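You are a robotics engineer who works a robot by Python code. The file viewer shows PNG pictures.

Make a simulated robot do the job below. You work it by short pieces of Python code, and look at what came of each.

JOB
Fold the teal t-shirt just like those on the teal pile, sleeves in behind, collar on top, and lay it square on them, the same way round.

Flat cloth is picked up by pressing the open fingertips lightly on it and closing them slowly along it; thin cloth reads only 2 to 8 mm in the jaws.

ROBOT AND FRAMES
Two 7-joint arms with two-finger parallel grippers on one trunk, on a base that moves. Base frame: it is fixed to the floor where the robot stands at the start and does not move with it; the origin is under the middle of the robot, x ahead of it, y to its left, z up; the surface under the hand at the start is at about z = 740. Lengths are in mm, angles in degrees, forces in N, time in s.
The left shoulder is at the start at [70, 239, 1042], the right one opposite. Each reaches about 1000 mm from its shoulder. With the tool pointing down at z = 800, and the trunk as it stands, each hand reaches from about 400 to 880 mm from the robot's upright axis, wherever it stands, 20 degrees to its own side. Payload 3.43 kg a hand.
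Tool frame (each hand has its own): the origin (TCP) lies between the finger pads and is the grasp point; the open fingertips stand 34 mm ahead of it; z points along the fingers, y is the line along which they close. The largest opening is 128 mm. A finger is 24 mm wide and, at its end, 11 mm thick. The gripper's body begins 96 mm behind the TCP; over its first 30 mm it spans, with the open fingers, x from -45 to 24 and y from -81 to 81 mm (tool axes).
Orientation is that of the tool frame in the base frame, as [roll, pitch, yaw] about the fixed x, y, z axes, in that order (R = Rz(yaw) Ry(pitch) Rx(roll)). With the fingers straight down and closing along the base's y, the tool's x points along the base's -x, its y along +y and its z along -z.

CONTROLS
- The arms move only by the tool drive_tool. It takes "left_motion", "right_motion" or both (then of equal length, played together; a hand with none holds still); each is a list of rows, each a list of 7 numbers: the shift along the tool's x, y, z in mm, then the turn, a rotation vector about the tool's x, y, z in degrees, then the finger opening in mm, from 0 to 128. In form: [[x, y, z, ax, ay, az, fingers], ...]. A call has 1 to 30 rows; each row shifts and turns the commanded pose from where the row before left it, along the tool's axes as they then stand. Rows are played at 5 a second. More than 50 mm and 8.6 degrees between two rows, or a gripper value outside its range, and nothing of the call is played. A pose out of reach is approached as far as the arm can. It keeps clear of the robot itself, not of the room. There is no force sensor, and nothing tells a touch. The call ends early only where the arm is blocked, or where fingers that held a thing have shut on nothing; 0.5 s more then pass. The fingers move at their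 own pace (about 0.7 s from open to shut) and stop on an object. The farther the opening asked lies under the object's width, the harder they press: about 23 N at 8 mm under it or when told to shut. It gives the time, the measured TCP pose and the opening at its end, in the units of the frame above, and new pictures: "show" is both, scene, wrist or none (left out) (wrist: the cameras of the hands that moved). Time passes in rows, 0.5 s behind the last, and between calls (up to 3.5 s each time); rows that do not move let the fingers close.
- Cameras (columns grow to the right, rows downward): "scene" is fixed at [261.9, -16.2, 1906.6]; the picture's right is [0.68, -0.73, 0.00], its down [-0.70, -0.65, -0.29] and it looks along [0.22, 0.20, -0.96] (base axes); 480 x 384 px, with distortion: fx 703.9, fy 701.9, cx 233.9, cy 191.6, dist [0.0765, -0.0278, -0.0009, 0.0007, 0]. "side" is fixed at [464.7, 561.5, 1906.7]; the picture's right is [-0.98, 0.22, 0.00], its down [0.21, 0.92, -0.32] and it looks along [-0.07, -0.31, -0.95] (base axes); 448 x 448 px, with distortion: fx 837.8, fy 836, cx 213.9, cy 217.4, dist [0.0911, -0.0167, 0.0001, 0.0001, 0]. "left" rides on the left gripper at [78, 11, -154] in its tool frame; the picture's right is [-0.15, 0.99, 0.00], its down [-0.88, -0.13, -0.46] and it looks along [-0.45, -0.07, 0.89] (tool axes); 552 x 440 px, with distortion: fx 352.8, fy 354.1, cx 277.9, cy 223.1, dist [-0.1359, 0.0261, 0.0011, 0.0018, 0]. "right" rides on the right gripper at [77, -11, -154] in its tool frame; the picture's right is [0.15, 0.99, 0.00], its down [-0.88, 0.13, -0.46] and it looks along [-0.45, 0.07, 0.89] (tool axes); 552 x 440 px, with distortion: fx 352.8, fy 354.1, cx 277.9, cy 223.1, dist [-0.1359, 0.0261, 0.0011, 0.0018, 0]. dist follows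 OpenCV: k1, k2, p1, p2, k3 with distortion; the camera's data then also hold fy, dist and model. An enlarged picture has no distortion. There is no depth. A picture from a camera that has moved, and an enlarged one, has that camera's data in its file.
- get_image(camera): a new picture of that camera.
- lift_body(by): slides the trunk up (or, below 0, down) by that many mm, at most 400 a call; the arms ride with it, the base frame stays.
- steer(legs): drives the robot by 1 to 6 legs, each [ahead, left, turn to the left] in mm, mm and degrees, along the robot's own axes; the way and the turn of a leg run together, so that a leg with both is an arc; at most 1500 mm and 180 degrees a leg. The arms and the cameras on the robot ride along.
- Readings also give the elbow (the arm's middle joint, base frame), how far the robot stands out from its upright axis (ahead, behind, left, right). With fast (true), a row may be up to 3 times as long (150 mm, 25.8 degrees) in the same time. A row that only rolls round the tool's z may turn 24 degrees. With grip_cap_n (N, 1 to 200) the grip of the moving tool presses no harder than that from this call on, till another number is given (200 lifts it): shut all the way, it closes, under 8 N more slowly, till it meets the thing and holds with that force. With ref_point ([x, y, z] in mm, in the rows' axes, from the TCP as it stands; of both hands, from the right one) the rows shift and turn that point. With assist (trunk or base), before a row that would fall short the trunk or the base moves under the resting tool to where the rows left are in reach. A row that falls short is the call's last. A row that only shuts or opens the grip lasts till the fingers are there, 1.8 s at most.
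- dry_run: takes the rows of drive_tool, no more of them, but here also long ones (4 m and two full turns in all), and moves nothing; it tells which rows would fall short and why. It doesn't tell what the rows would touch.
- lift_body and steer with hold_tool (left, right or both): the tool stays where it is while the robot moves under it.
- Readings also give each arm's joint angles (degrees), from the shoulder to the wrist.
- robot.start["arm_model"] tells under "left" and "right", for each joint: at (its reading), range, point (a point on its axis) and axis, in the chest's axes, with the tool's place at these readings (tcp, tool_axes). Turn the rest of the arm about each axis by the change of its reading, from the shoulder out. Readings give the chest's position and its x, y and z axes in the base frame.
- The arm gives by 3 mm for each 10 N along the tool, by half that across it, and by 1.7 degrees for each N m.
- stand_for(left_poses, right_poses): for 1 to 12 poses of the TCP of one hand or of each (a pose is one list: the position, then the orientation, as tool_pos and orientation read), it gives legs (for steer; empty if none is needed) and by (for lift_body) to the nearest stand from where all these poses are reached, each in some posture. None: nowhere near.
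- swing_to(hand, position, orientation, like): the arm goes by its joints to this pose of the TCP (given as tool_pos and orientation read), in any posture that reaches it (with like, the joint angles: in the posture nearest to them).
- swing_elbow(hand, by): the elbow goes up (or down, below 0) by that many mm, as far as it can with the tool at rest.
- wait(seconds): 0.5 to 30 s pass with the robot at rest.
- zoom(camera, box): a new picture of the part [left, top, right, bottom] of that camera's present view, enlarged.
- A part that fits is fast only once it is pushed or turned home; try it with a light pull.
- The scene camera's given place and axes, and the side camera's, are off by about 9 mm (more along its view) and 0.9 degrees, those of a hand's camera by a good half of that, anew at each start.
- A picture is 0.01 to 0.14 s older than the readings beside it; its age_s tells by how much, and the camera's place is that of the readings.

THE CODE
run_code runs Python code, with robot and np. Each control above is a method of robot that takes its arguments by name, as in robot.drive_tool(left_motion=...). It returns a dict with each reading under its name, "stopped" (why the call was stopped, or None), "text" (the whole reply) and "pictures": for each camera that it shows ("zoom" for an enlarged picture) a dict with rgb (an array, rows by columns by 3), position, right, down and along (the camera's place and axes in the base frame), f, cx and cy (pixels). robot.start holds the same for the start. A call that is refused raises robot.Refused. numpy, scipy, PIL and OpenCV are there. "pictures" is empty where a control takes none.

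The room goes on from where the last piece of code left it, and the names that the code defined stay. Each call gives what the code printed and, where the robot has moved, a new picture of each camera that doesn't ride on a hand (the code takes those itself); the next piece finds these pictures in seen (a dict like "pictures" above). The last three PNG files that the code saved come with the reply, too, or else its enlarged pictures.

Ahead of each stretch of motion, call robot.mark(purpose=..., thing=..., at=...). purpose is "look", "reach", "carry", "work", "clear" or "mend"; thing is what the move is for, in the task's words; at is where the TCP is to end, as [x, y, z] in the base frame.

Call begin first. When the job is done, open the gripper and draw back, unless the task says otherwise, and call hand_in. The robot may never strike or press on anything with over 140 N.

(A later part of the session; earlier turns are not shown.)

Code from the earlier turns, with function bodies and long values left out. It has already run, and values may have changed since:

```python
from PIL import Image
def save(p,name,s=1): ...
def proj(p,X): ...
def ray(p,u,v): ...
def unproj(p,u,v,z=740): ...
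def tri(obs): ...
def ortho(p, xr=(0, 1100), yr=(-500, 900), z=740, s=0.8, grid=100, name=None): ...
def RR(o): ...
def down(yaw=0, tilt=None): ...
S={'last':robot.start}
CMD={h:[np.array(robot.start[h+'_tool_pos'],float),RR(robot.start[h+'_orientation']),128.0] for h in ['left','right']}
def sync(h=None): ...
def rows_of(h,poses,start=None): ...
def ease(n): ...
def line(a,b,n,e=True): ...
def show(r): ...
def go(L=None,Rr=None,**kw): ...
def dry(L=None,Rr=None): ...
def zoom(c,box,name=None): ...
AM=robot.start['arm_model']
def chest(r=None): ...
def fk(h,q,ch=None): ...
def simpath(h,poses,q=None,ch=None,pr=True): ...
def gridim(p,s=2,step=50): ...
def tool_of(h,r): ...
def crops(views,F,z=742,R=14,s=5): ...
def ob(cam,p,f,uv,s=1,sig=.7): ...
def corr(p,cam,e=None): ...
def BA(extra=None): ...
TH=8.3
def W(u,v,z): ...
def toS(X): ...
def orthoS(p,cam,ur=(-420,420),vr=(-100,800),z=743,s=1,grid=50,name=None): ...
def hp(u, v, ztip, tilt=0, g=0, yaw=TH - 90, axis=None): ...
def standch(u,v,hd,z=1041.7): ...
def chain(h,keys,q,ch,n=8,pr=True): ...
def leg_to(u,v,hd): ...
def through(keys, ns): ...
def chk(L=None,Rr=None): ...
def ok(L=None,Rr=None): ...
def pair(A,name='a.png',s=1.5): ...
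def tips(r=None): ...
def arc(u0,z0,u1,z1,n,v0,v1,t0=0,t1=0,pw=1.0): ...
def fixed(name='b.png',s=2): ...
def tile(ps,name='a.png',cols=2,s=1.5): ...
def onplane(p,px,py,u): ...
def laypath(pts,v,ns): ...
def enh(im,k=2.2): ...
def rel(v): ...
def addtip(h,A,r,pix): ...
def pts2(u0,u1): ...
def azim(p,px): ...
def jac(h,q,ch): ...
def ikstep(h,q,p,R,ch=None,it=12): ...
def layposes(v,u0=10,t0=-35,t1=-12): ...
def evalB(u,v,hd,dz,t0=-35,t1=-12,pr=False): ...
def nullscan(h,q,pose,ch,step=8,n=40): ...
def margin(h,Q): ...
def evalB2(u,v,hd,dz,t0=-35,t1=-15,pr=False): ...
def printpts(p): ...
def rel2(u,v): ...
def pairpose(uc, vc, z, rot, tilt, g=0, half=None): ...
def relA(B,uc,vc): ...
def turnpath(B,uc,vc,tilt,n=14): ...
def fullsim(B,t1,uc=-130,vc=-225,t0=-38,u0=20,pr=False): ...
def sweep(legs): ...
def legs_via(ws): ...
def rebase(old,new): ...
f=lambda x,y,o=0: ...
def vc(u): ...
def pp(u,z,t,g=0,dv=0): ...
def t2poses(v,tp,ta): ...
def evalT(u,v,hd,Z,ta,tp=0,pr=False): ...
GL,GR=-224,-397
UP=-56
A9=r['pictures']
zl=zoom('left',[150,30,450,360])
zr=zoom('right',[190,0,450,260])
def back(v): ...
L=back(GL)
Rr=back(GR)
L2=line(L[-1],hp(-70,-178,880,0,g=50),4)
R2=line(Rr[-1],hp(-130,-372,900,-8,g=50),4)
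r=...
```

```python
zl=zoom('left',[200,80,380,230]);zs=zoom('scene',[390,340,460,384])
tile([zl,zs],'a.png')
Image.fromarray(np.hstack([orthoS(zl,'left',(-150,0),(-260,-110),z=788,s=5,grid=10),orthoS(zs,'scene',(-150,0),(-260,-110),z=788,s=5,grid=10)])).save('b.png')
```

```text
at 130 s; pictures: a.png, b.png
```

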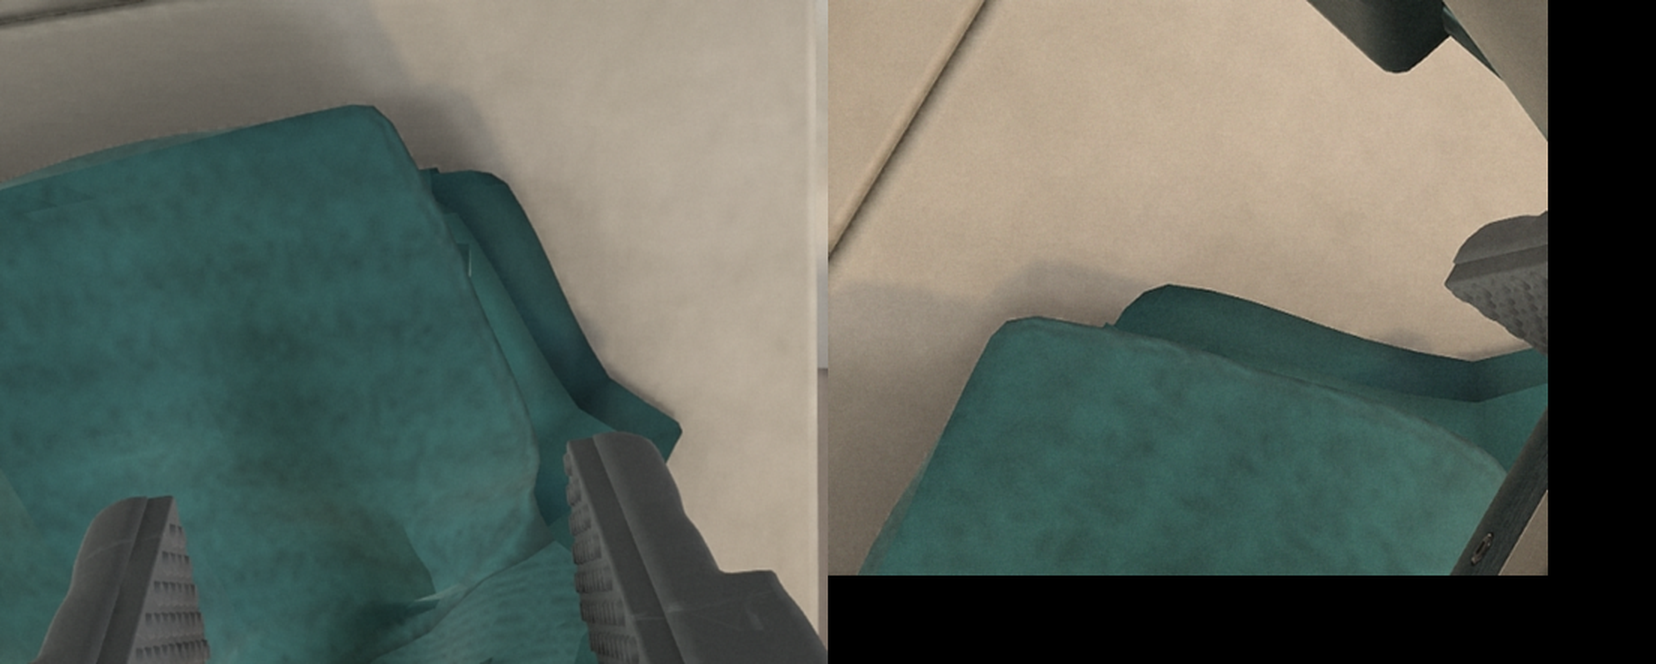

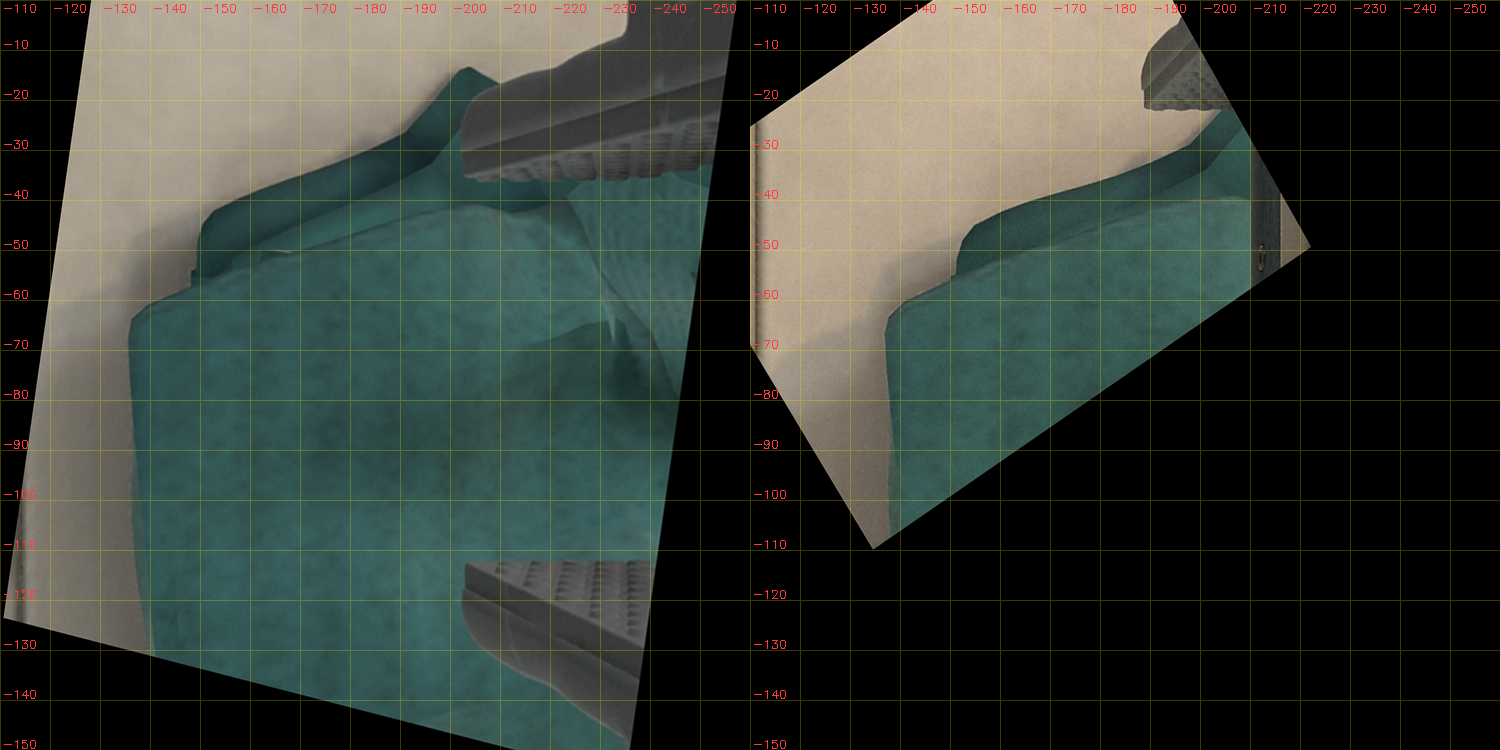

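```python
YS=TH-180+12
L=through([tuple(CMD['left']),hp(-42,-200,828,g=34,yaw=YS+14),hp(-41,-212,800,g=34,yaw=YS),hp(-41,-212,784,g=34,yaw=YS),hp(-41,-212,777,g=34,yaw=YS)],[10,3,2,1])
chk(L)
if ok(L):
    robot.mark(purpose='mend',thing='teal t-shirt, left shoulder',at=list(map(float,L[-1][0])))
    r=go(L,show='wrist');tips();p=r['pictures']['left'];save(p,'a.png',2)
    orthoS(p,'left',(-150,20),(-290,-110),z=780,s=5,grid=10,name='b.png');
```

```text
left 16 step 11.3 7.6 elbow v 122.0 149.0 q [ 91.  12. -94.  73.  92. -91. -65.] [101.  15. -93.  83. 100. -86.  12.]
every row is in reach
time 133.8; stopped None; left_tool_pos [535.4, -254.3, 817.1]; left_orientation [179.9, 0.2, 20.4]; left_opening 33.8; right_tool_pos [465.6, -425.6, 933.9]; right_orientation [171.9, 0.0, 98.2]; right_opening 49.9; 
left tip [ -41.5 -211.4  783.1] cmd [ -41. -212.  777.] open 33.8 elbow [   6.  127. 1070.] [91.3, 12.0, -93.4, 73.8, 92.0, -87.0, -63.9]
right tip [-130.4 -370.7  900.2] cmd [-130. -372.  900.] open 49.9 elbow [-502. -341. 1235.] [118.0, 24.3, -123.9, 78.2, -60.2, 68.0, -89.6]
at 134 s; pictures: scene, side, a.png, b.png
```

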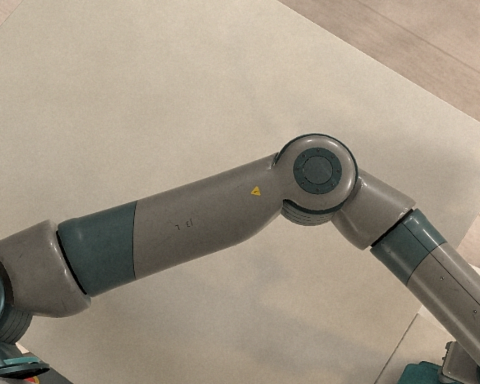

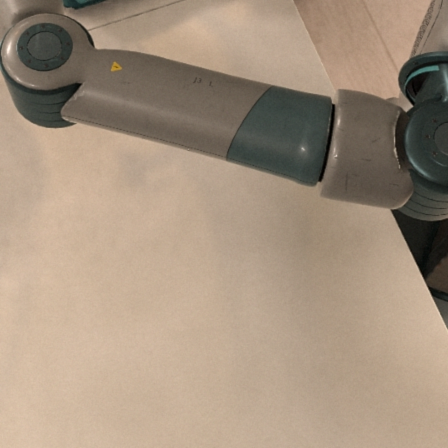

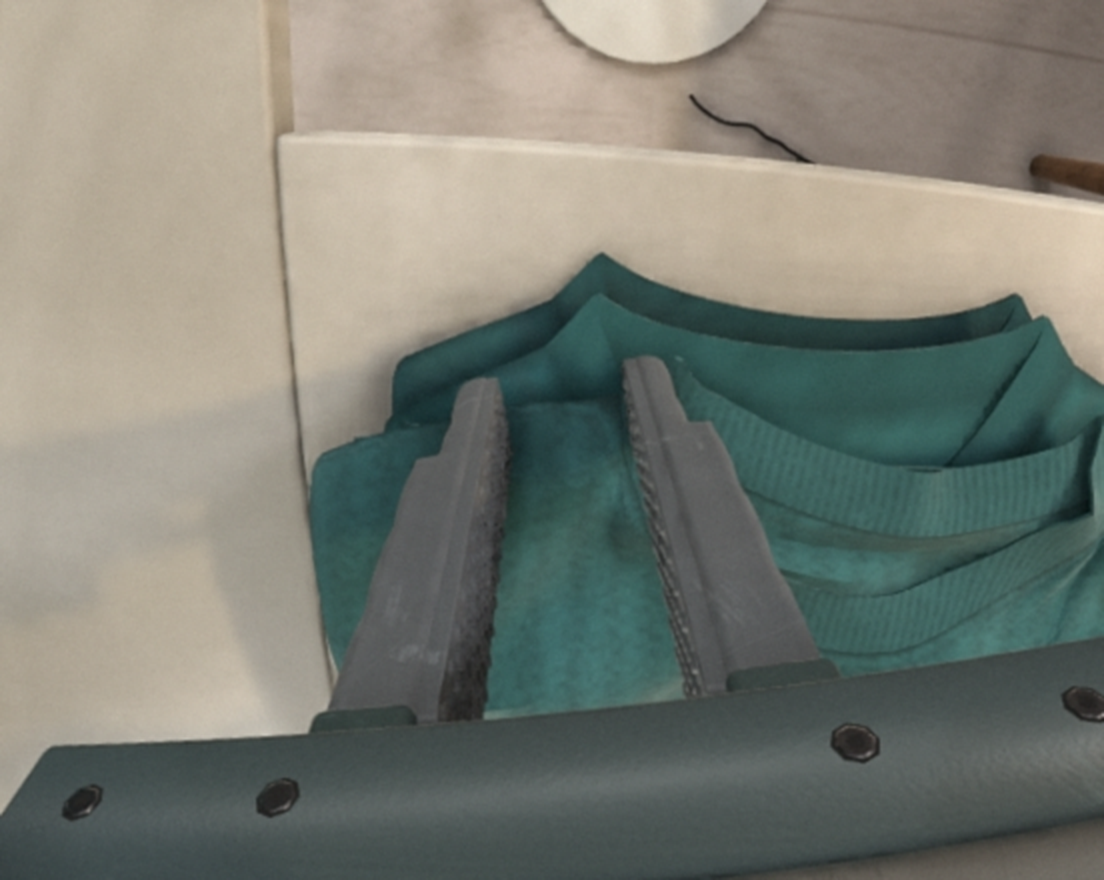

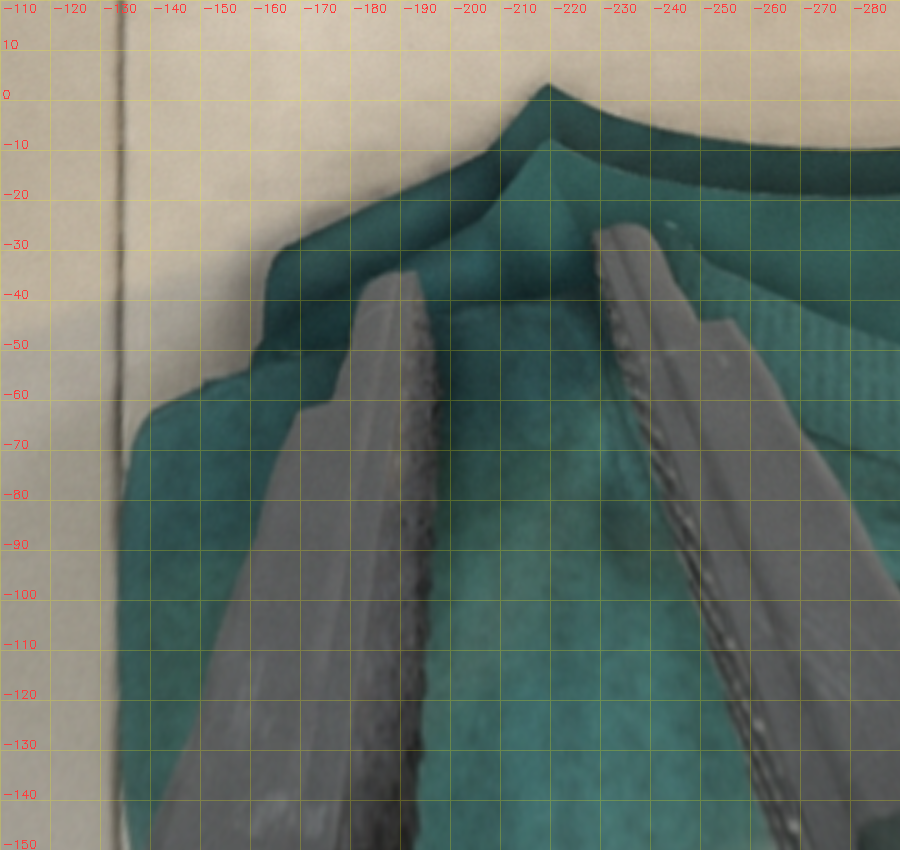

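```python
L=[hp(-41+d,-212-d*.25,779,g=34,yaw=YS) for d in (4,11,19,25)]+[hp(-16,-218,796,g=34,yaw=YS),hp(-24,-200,806,g=38,yaw=YS),hp(-32,-186,803,g=38,yaw=YS)]
robot.mark(purpose='mend',thing='teal t-shirt, left shoulder',at=list(map(float,L[-1][0])))
r=go(L,show='wrist');tips();p=r['pictures']['left'];save(p,'a.png',2)
zs=zoom('scene',[390,340,460,384]);zl=zoom('left',[130,110,400,300])
Image.fromarray(np.hstack([orthoS(zl,'left',(-150,20),(-280,-110),z=785,s=5,grid=10),orthoS(zs,'scene',(-150,20),(-280,-110),z=785,s=5,grid=10)])).save('b.png')
```

```text
time 135.7; stopped None; left_tool_pos [540.7, -227.5, 836.7]; left_orientation [-180.0, -0.1, 20.3]; left_opening 37.8; right_tool_pos [466.6, -426.2, 932.8]; right_orientation [172.0, 0.0, 98.2]; right_opening 49.9; 
left tip [ -32.3 -185.5  802.7] cmd [ -32. -186.  803.] open 37.8 elbow [  21.  152. 1088.] [93.9, 15.8, -94.3, 79.2, 94.0, -87.5, -62.7]
right tip [-129.6 -371.5  899.1] cmd [-130. -372.  900.] open 49.9 elbow [-502. -339. 1237.] [118.3, 24.1, -124.6, 78.2, -59.6, 67.7, -89.9]
at 136 s; pictures: scene, side, a.png, b.png
```

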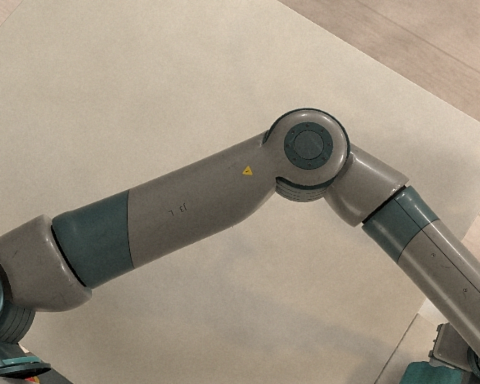

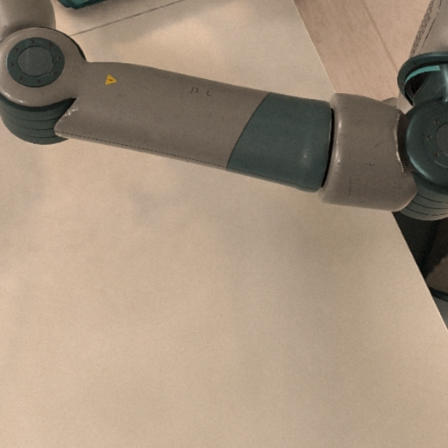

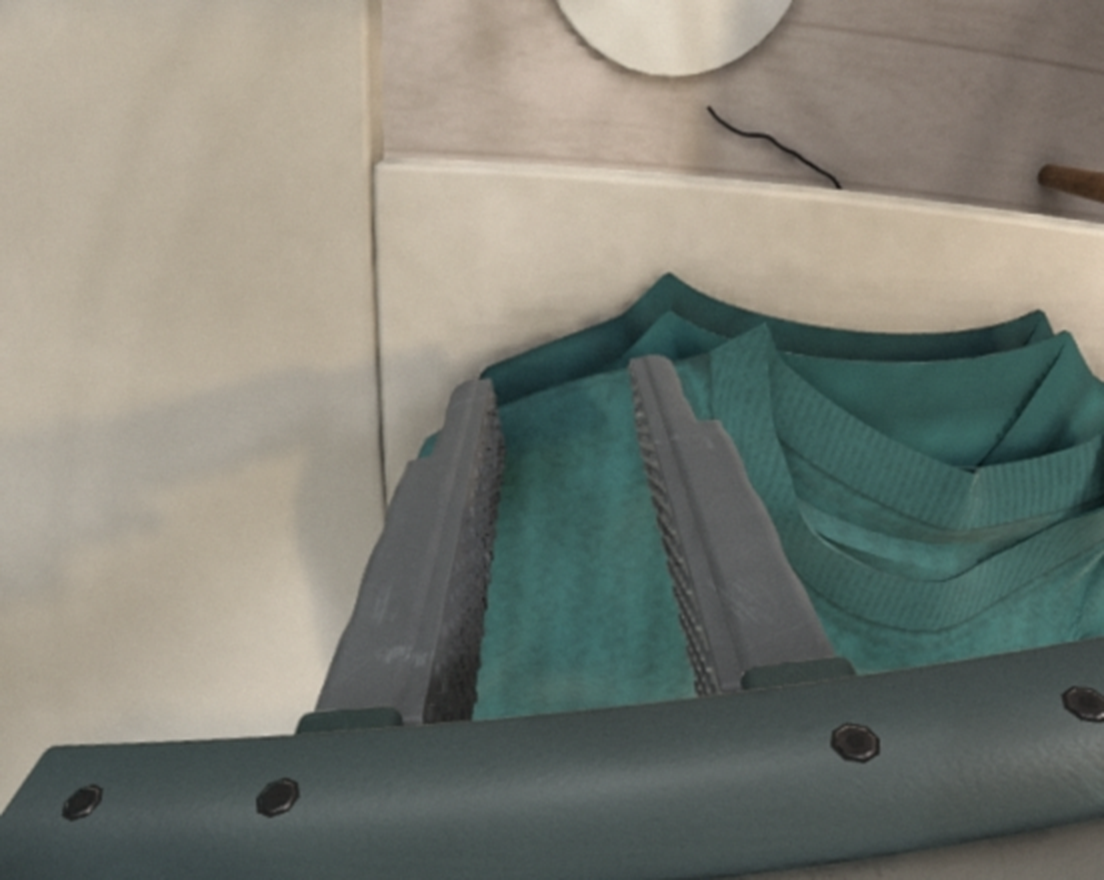

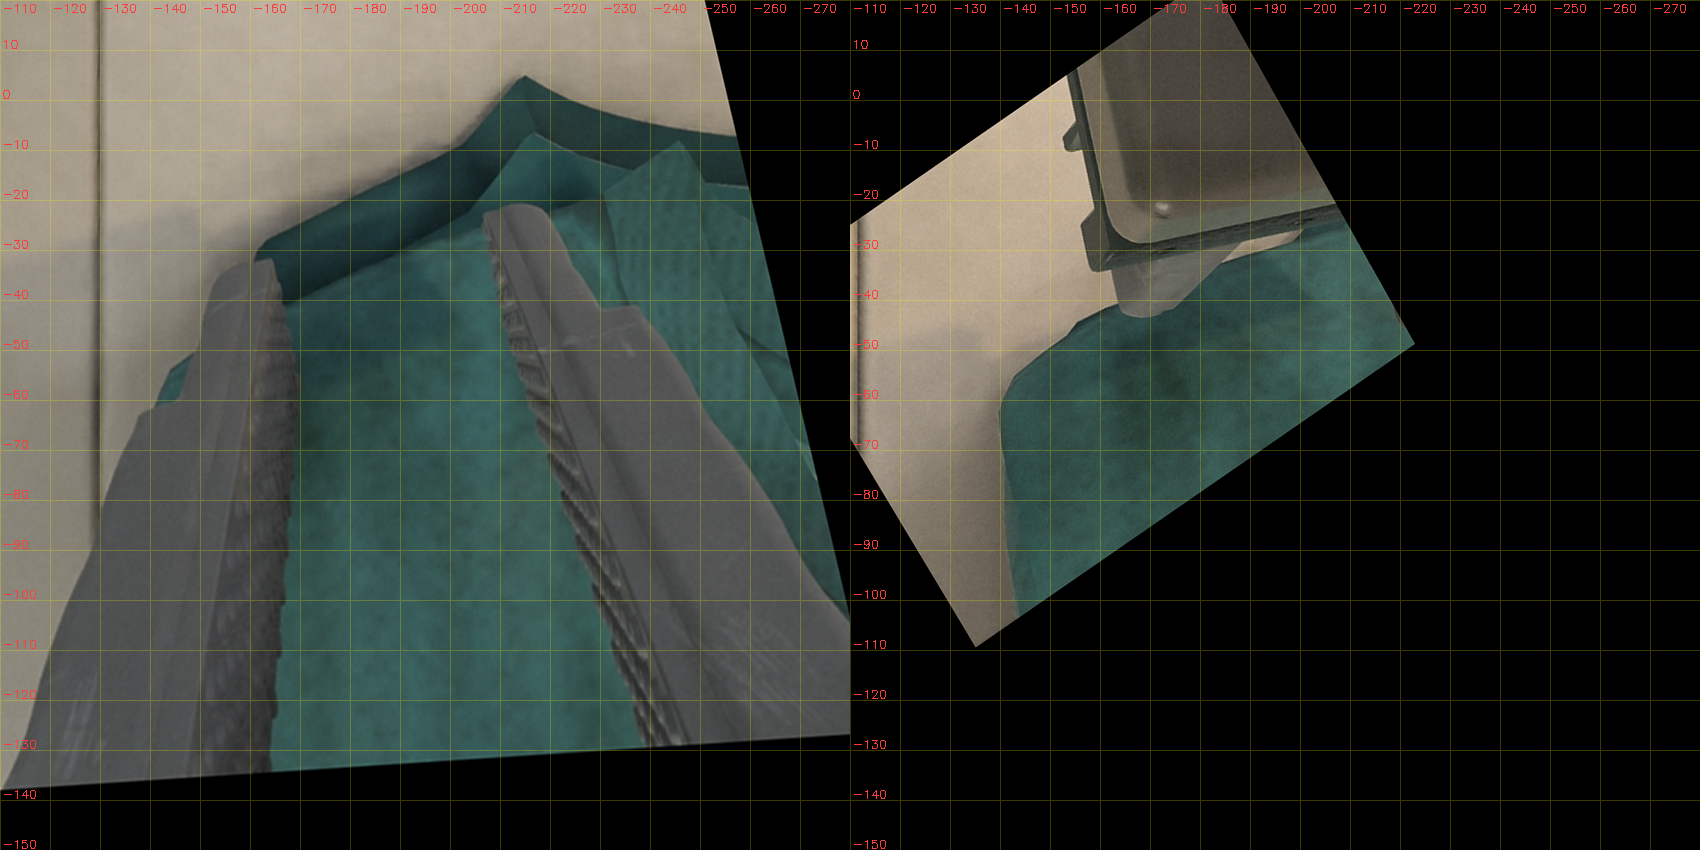

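```python
SU,SV=-36,-195
L=[hp(-35,-193,793,g=38,yaw=YS),hp(SU,SV,784,g=38,yaw=YS),hp(SU,SV,778,g=38,yaw=YS)]+[hp(SU,SV,778,g=g,yaw=YS) for g in (32,26,20,14,8,0)]
robot.mark(purpose='mend',thing='teal t-shirt, pinch left shoulder',at=list(map(float,L[-1][0])))
r=go(L,show='wrist');tips();p=r['pictures']['left']
tile([p,zoom('left',[200,130,370,270])])
```

```text
time 138.6; stopped None; left_tool_pos [538.6, -236.7, 815.1]; left_orientation [-180.0, 0.0, 20.4]; left_opening 3.4; right_tool_pos [466.2, -426.0, 933.2]; right_orientation [172.0, 0.0, 98.2]; right_opening 49.9; 
left tip [ -35.7 -194.3  781.1] cmd [ -36. -195.  778.] open 3.4 elbow [  17.  142. 1074.] [92.0, 14.5, -94.6, 77.4, 92.5, -86.3, -62.9]
right tip [-130.  -371.2  899.5] cmd [-130. -372.  900.] open 49.9 elbow [-501. -339. 1236.] [118.3, 24.1, -124.6, 78.1, -59.6, 67.7, -89.9]
at 139 s; pictures: scene, side, a.png
```

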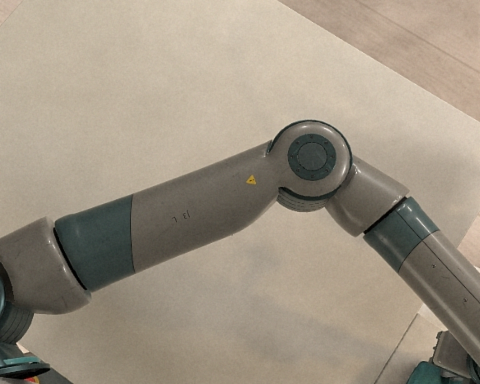

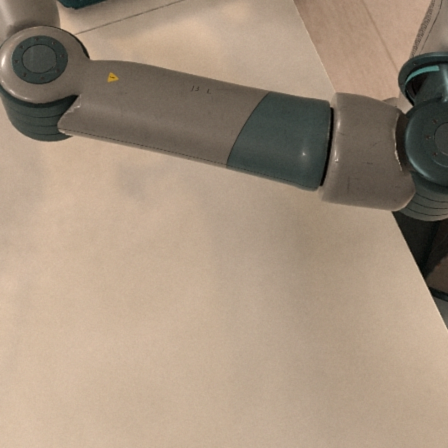

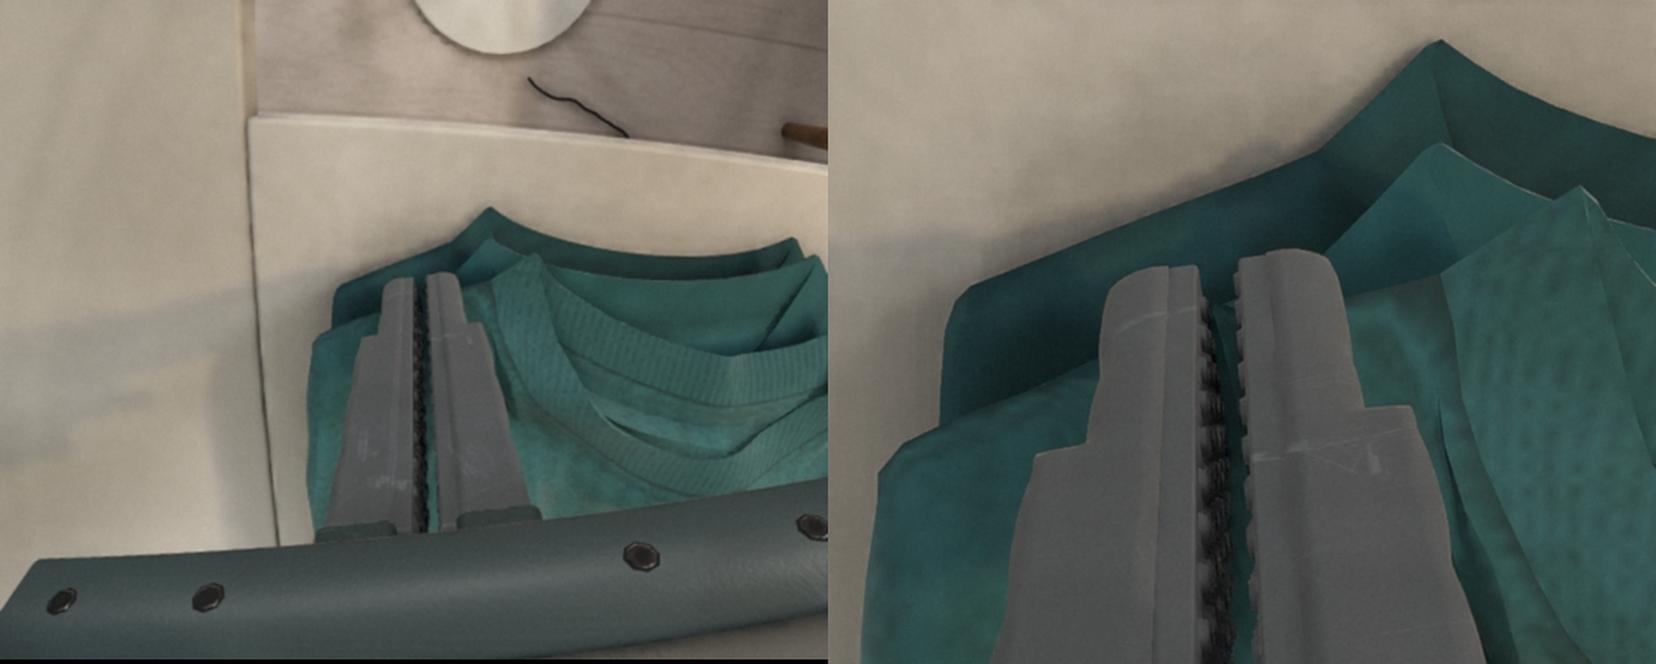

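```python
print(tips())
print(S['last']['text'])
```

```text
left tip [ -35.7 -194.3  781.1] cmd [ -36. -195.  778.] open 3.4 elbow [  17.  142. 1074.] [92.0, 14.5, -94.6, 77.4, 92.5, -86.3, -62.9]
right tip [-130.  -371.2  899.5] cmd [-130. -372.  900.] open 49.9 elbow [-501. -339. 1236.] [118.3, 24.1, -124.6, 78.1, -59.6, 67.7, -89.9]
None
time: 138.6
left_tool_pos: [538.6, -236.7, 815.1]
left_orientation: [-180.0, 0.0, 20.4]
left_opening: 3.4
left_joint angles: [92.0, 14.5, -94.6, 77.4, 92.5, -86.3, -62.9]
left_elbow: [542.0, 104.0, 1074.0]
right_tool_pos: [466.2, -426.0, 933.2]
right_orientation: [172.0, 0.0, 98.2]
right_opening: 49.9
right_joint angles: [118.3, 24.1, -124.6, 78.1, -59.6, 67.7, -89.9]
right_elbow: [99.0, -447.0, 1236.0]
left joints allow a turn about the tool's z of: [100.0, -230.0]
trunk travel left (down, up): [-542.0, 398.0]
robot x, y, heading: [-44.6, 119.1, -34.0]
stands out: [780.0, 300.0, 390.0, 480.0]
chest position: [-39.4, 114.7, 1061.6]
chest axes: [[0.8295, -0.5585, -0.0044], [0.5585, 0.8295, 0.0004], [0.0034, -0.0028, 1.0]]
at 139 s; pictures: none, as the robot has not moved
```

```python
a,b=fixed('b.png',s=1.8)
A={h:robot.get_image(camera=h)['pictures'][h] for h in ['left','right']}
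pair(A,'a.png')
```

```text
at 139 s; pictures: b.png, a.png
```

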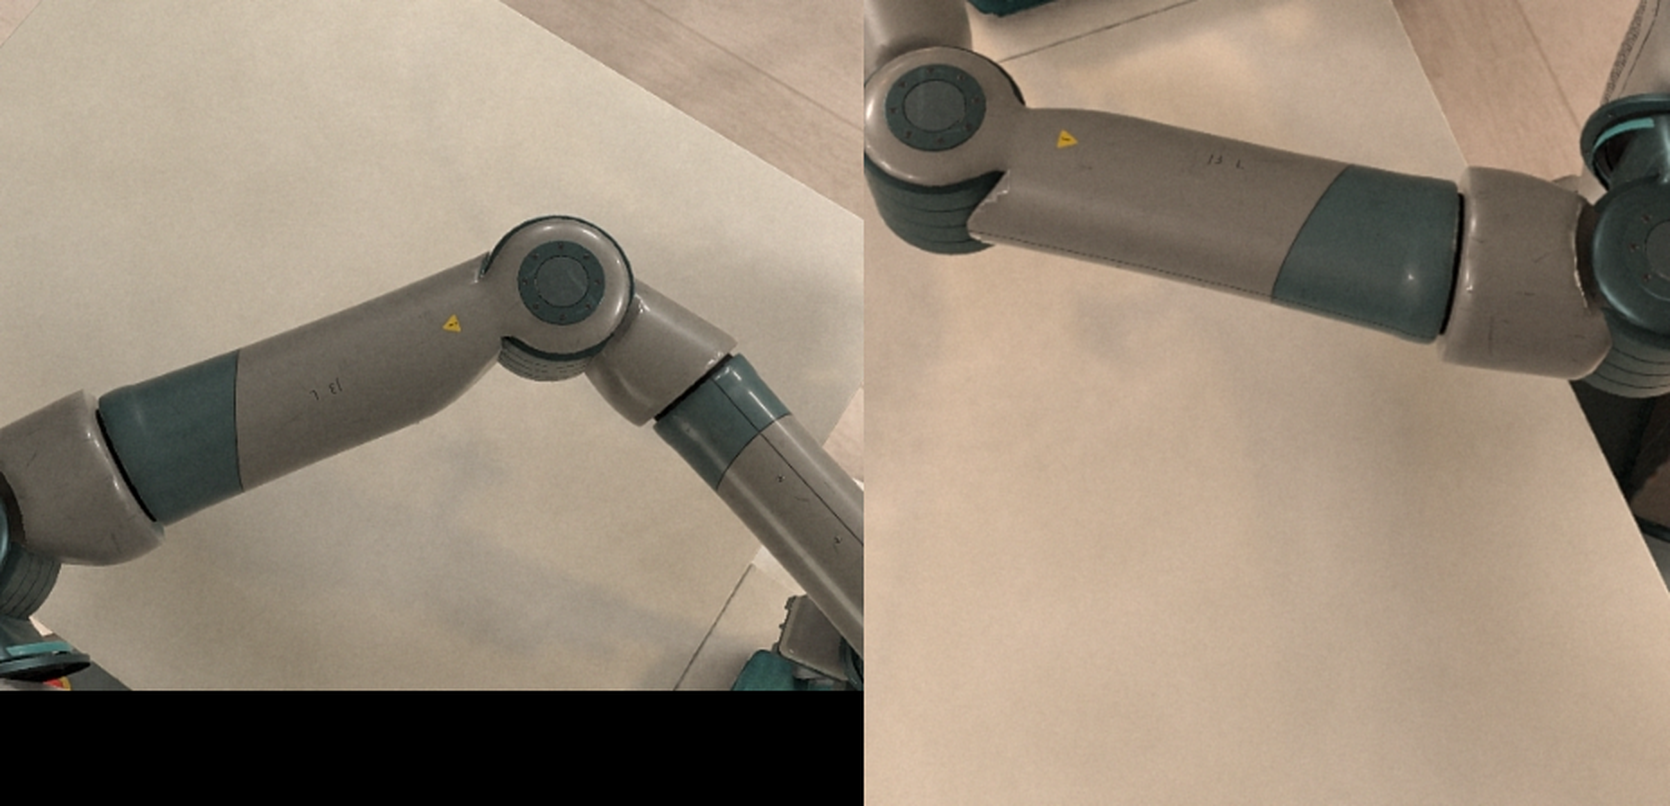

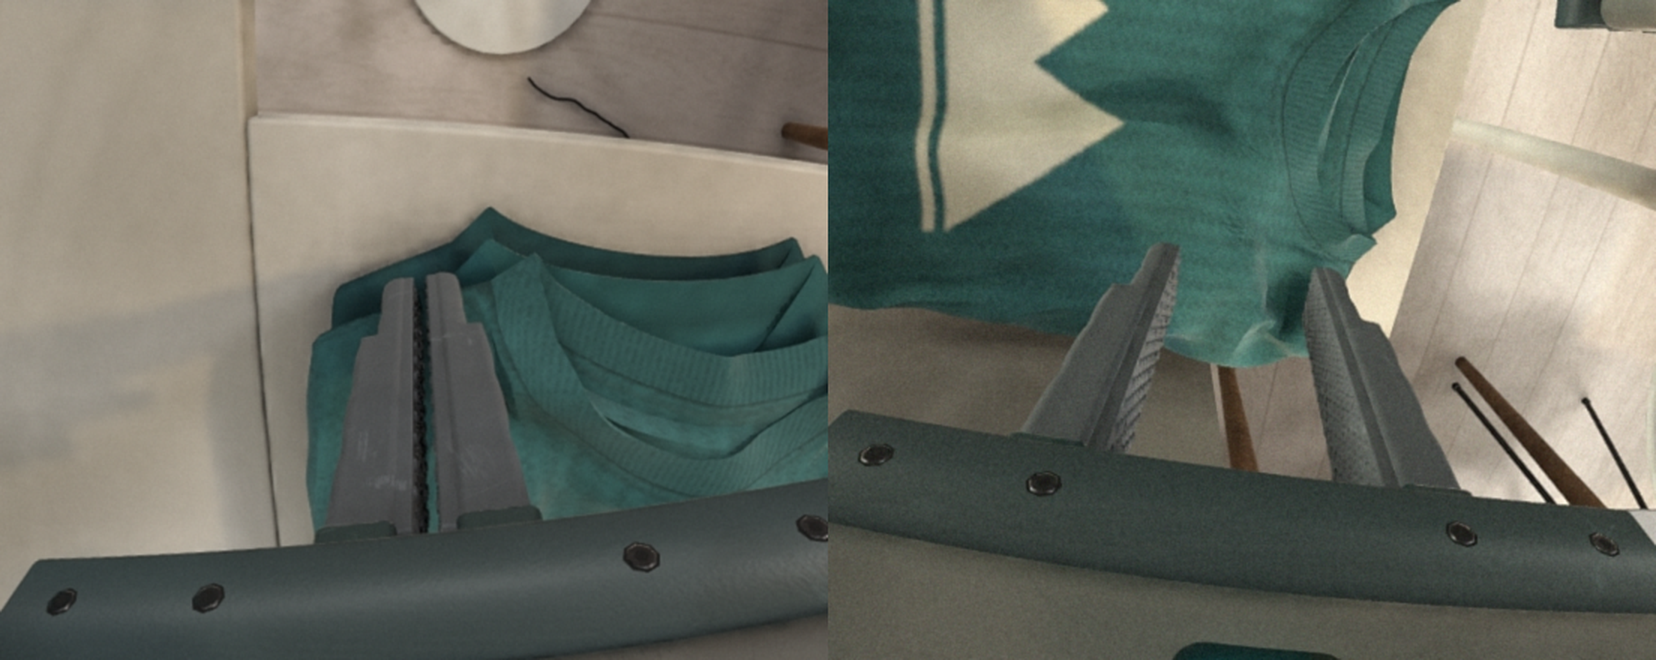

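```python
k0=tuple(CMD['left'])
k1=hp(-42,-192,812,0,0,yaw=YS+2)
k2=hp(-85,-160,872,0,0,yaw=YS+14)
k3=hp(-190,-70,935,0,0,yaw=YS+45)
k4=hp(-295,10,950,0,0,yaw=TH-90)
PB3=through([k0,k1,k2,k3,k4],[3,4,5,6])
chk(PB3);ok(PB3)
robot.mark(purpose='mend',thing='teal t-shirt',at=[float(x) for x in k4[0]])
r=go(PB3[:7],show='wrist');tips()
A={h:robot.get_image(camera=h)['pictures'][h] for h in ['left','right']}
pair(A,'a.png')
```

```text
left 18 step 34.0 6.9 elbow v 139.0 195.0 q [ 92.  14. -94.  77.  93. -92. -63.] [118.  21. -88. 129. 117. -81.  63.]
every row is in reach
time 140.8; stopped None; left_tool_pos [485.1, -209.0, 905.9]; left_orientation [-179.8, 0.2, 34.6]; left_opening 3.4; right_tool_pos [466.7, -426.1, 932.9]; right_orientation [172.0, 0.0, 98.2]; right_opening 49.9; 
left tip [ -84.8 -159.1  871.9] cmd [ -85. -160.  872.] open 3.4 elbow [  23.  164. 1131.] [99.6, 17.2, -91.3, 89.6, 99.2, -91.5, -39.1]
right tip [-129.5 -371.4  899.2] cmd [-130. -372.  900.] open 49.9 elbow [-502. -339. 1236.] [118.4, 24.1, -124.6, 78.1, -59.6, 67.7, -89.9]
at 141 s; pictures: scene, side, a.png
```

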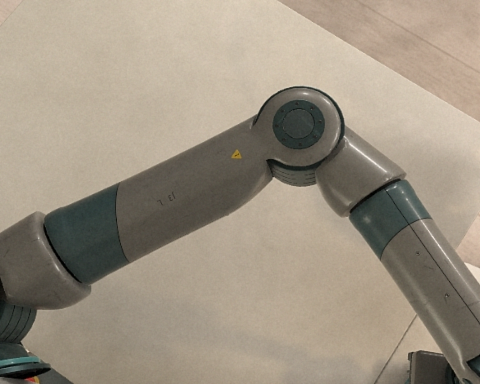

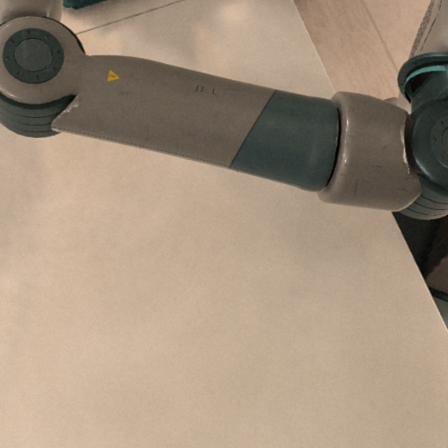

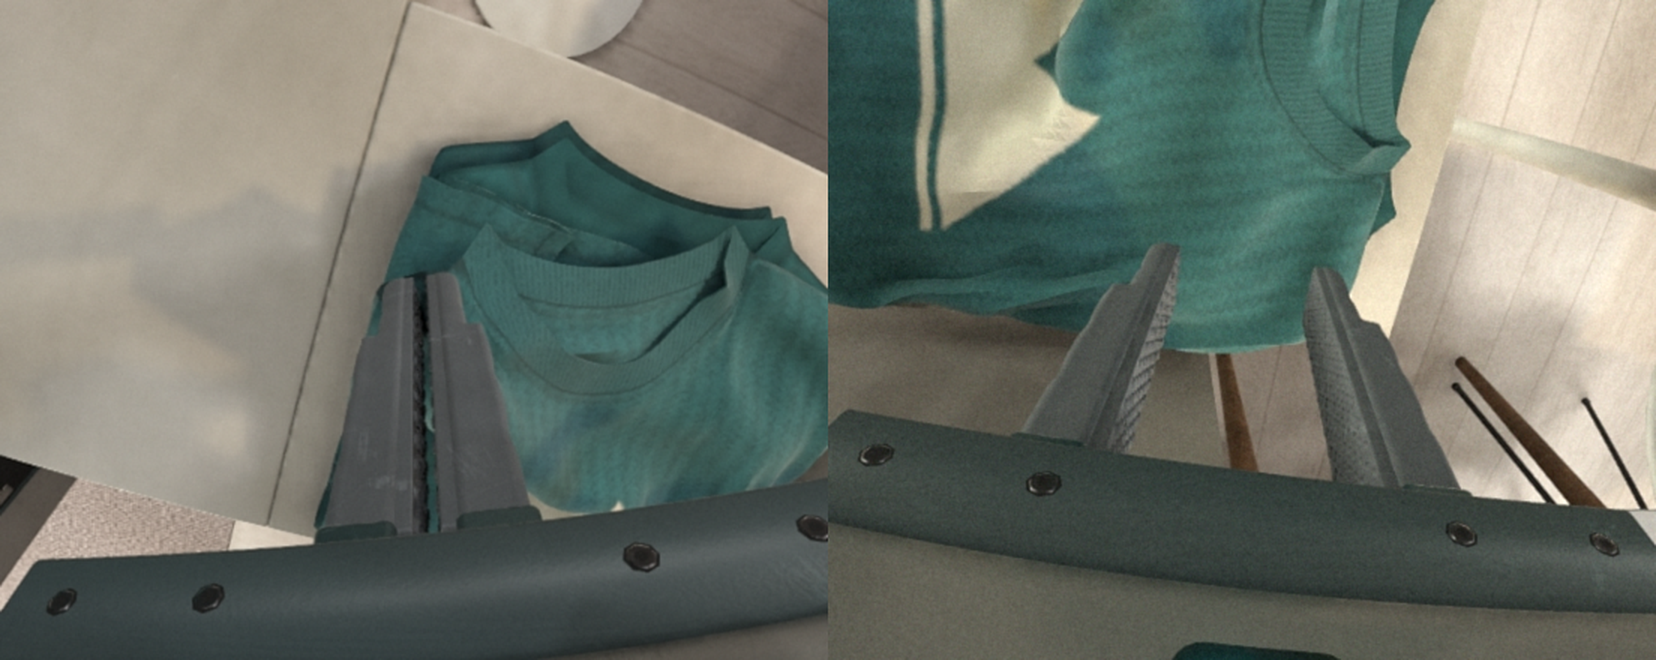

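```python
p=corr(A['left'],'left')
for nm,(x,y) in dict(H=(428,176),pile_corner=(437,150),hem2=(540,218),hem3=(655,254),edge=(388,270),pile_tip=(567,121)).items():
    print(nm,toS(unproj(p,*f(x,y),z=783)).round(1),toS(unproj(p,*f(x,y),z=778)).round(1))
z=zoom('left',(220,60,460,250))
im=enh(np.asarray(z['rgb']),1.8);Image.fromarray(im).resize((im.shape[1]*2,im.shape[0]*2),Image.LANCZOS).save('z.png')
orthoS(A['left'],'left',ur=(-150,30),vr=(-400,-100),z=782,s=3.5,grid=20,name='o.png');
```

```text
H [ -53.9 -153.8  783. ] [ -54.8 -154.2  778. ]
pile_corner [ -40.2 -153.9  783. ] [ -40.8 -154.3  778. ]
hem2 [ -55.9 -216.9  783. ] [ -56.8 -218.5  778. ]
hem3 [ -53.1 -286.4  783. ] [ -54.  -289.3  778. ]
edge [-109.1 -149.3  783. ] [-111.  -149.6  778. ]
pile_tip [  -6.  -210.1  783. ] [  -6.  -211.5  778. ]
at 141 s; pictures: z.png, o.png
```

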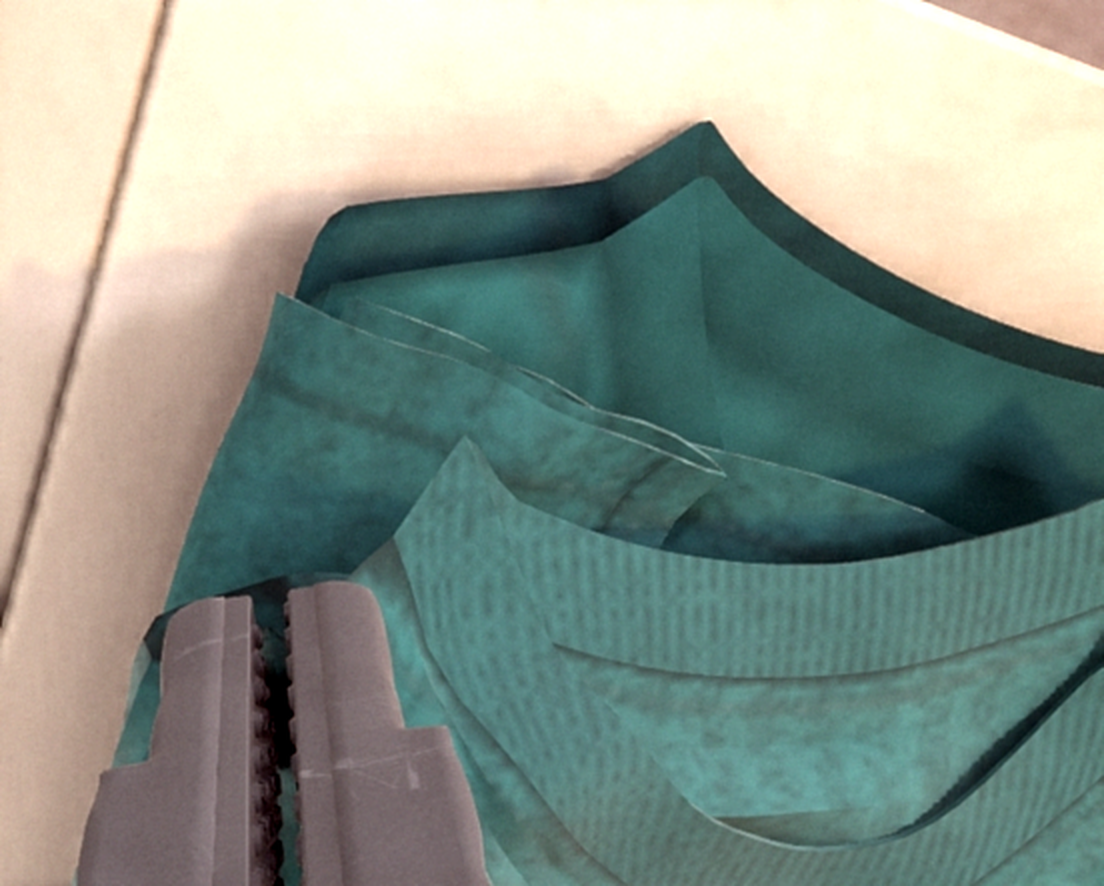

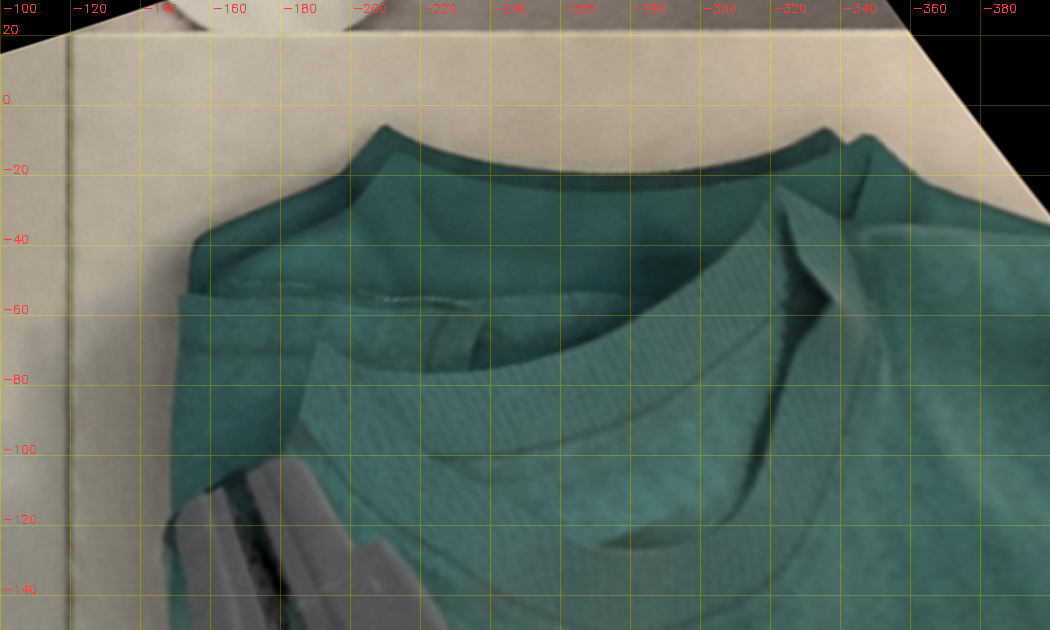

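```python
print(AM['right']['range'])
r0=tuple(CMD['right'])
r1=hp(-125,-365,905,-7,50,yaw=TH-80)
r2=hp(-100,-290,895,-3,50,yaw=TH-40)
r3=hp(-78,-190,845,0,50,yaw=TH-2)
PR=through([r0,r1,r2,r3],[4,6,7])
PL=PB3[7:]+[PB3[-1]]*6
print(len(PL),len(PR))
chk(PL,PR);ok(PL,PR)
for a_,b_ in zip(PL,PR): print(toS(a_[0]).round(),toS(b_[0]).round(),np.linalg.norm(a_[0]-b_[0]).round())
o=simpath('right',PR+line(r3,hp(-72,-178,778,0,50,yaw=TH),4))
```

```text
[[-66.0, 170.0], [-23.0, 147.0], [-147.0, 147.0], [2.0, 144.0], [-164.0, 164.0], [-115.0, 115.0], [-172.0, 172.0]]
17 17
left 17 step 34.0 6.9 elbow v 167.0 195.0 q [101.  17. -91.  93. 100. -92. -32.] [118.  21. -88. 129. 117. -81.  63.]
right 17 step 18.3 7.8 elbow v -341.0 -288.0 q [ 110.    9. -124.   76.  -67.   69. -155.] [ 118.   23. -113.   81.  -59.   75.  -92.]
every row is in reach
[-102. -146.  921.] [-134. -371.  936.] 228.0
[-123. -128.  936.] [-133. -370.  937.] 242.0
[-146. -108.  950.] [-131. -368.  938.] 261.0
[-169.  -87.  962.] [-129. -365.  939.] 281.0
[-190.  -70.  969.] [-126. -359.  938.] 298.0
[-209.  -55.  973.] [-122. -349.  937.] 309.0
[-227.  -40.  977.] [-117. -335.  936.] 318.0
[-245.  -27.  980.] [-111. -320.  934.] 326.0
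[-262.  -13.  982.] [-106. -304.  931.] 334.0
[-279.   -1.  983.] [-102. -290.  929.] 343.0
[-295.   10.  984.] [ -98. -277.  926.] 353.0
[-295.   10.  984.] [ -94. -263.  921.] 345.0
[-295.   10.  984.] [ -91. -249.  914.] 337.0
[-295.   10.  984.] [ -87. -234.  907.] 330.0
[-295.   10.  984.] [ -84. -220.  898.] 324.0
[-295.   10.  984.] [ -81. -205.  889.] 318.0
[-295.   10.  984.] [ -78. -190.  879.] 313.0
right [ 105.    7. -116.   81.  -71.   70. -155.] elbow [ 216. -376. 1154.]
at 141 s; pictures: scene, side
```

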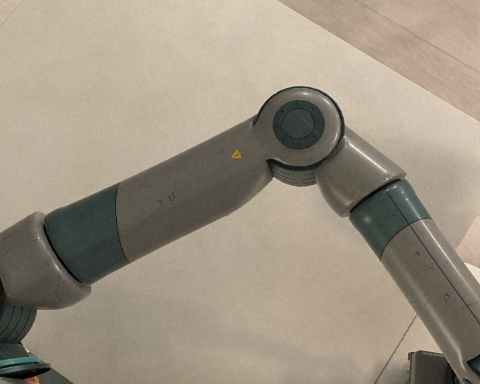

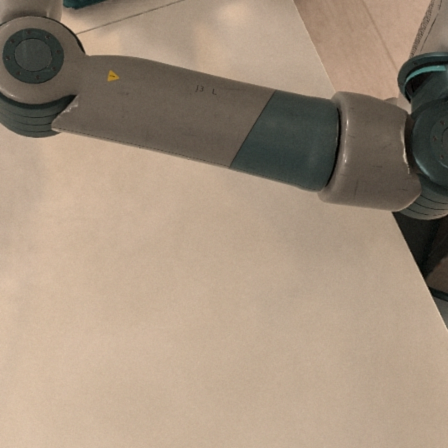

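```python
robot.mark(purpose='mend',thing='teal t-shirt',at=[float(x) for x in k4[0]])
r=go(PL[:11],PR[:11],show='wrist');tips()
A=r['pictures'];pair(A,'a.png')
orthoS(A['right'],'right',ur=(-300,30),vr=(-480,-100),z=782,s=2.8,grid=20,name='o.png');
```

```text
time 144.2; stopped None; left_tool_pos [252.1, -71.3, 984.0]; left_orientation [179.9, 0.1, 98.4]; left_opening 3.4; right_tool_pos [489.7, -326.6, 925.5]; right_orientation [178.5, 2.0, 153.9]; right_opening 49.9; 
left tip [-295.3   10.6  950. ] cmd [-295.   10.  950.] open 3.4 elbow [ -13.  189. 1261.] [118.1, 16.5, -87.8, 129.7, 117.1, -81.0, 63.8]
right tip [ -95.6 -276.2  891.5] cmd [ -96.6 -276.5  891.5] open 49.9 elbow [-443. -312. 1221.] [114.3, 16.0, -116.0, 78.3, -63.3, 75.2, -133.8]
at 144 s; pictures: scene, side, a.png, o.png
```

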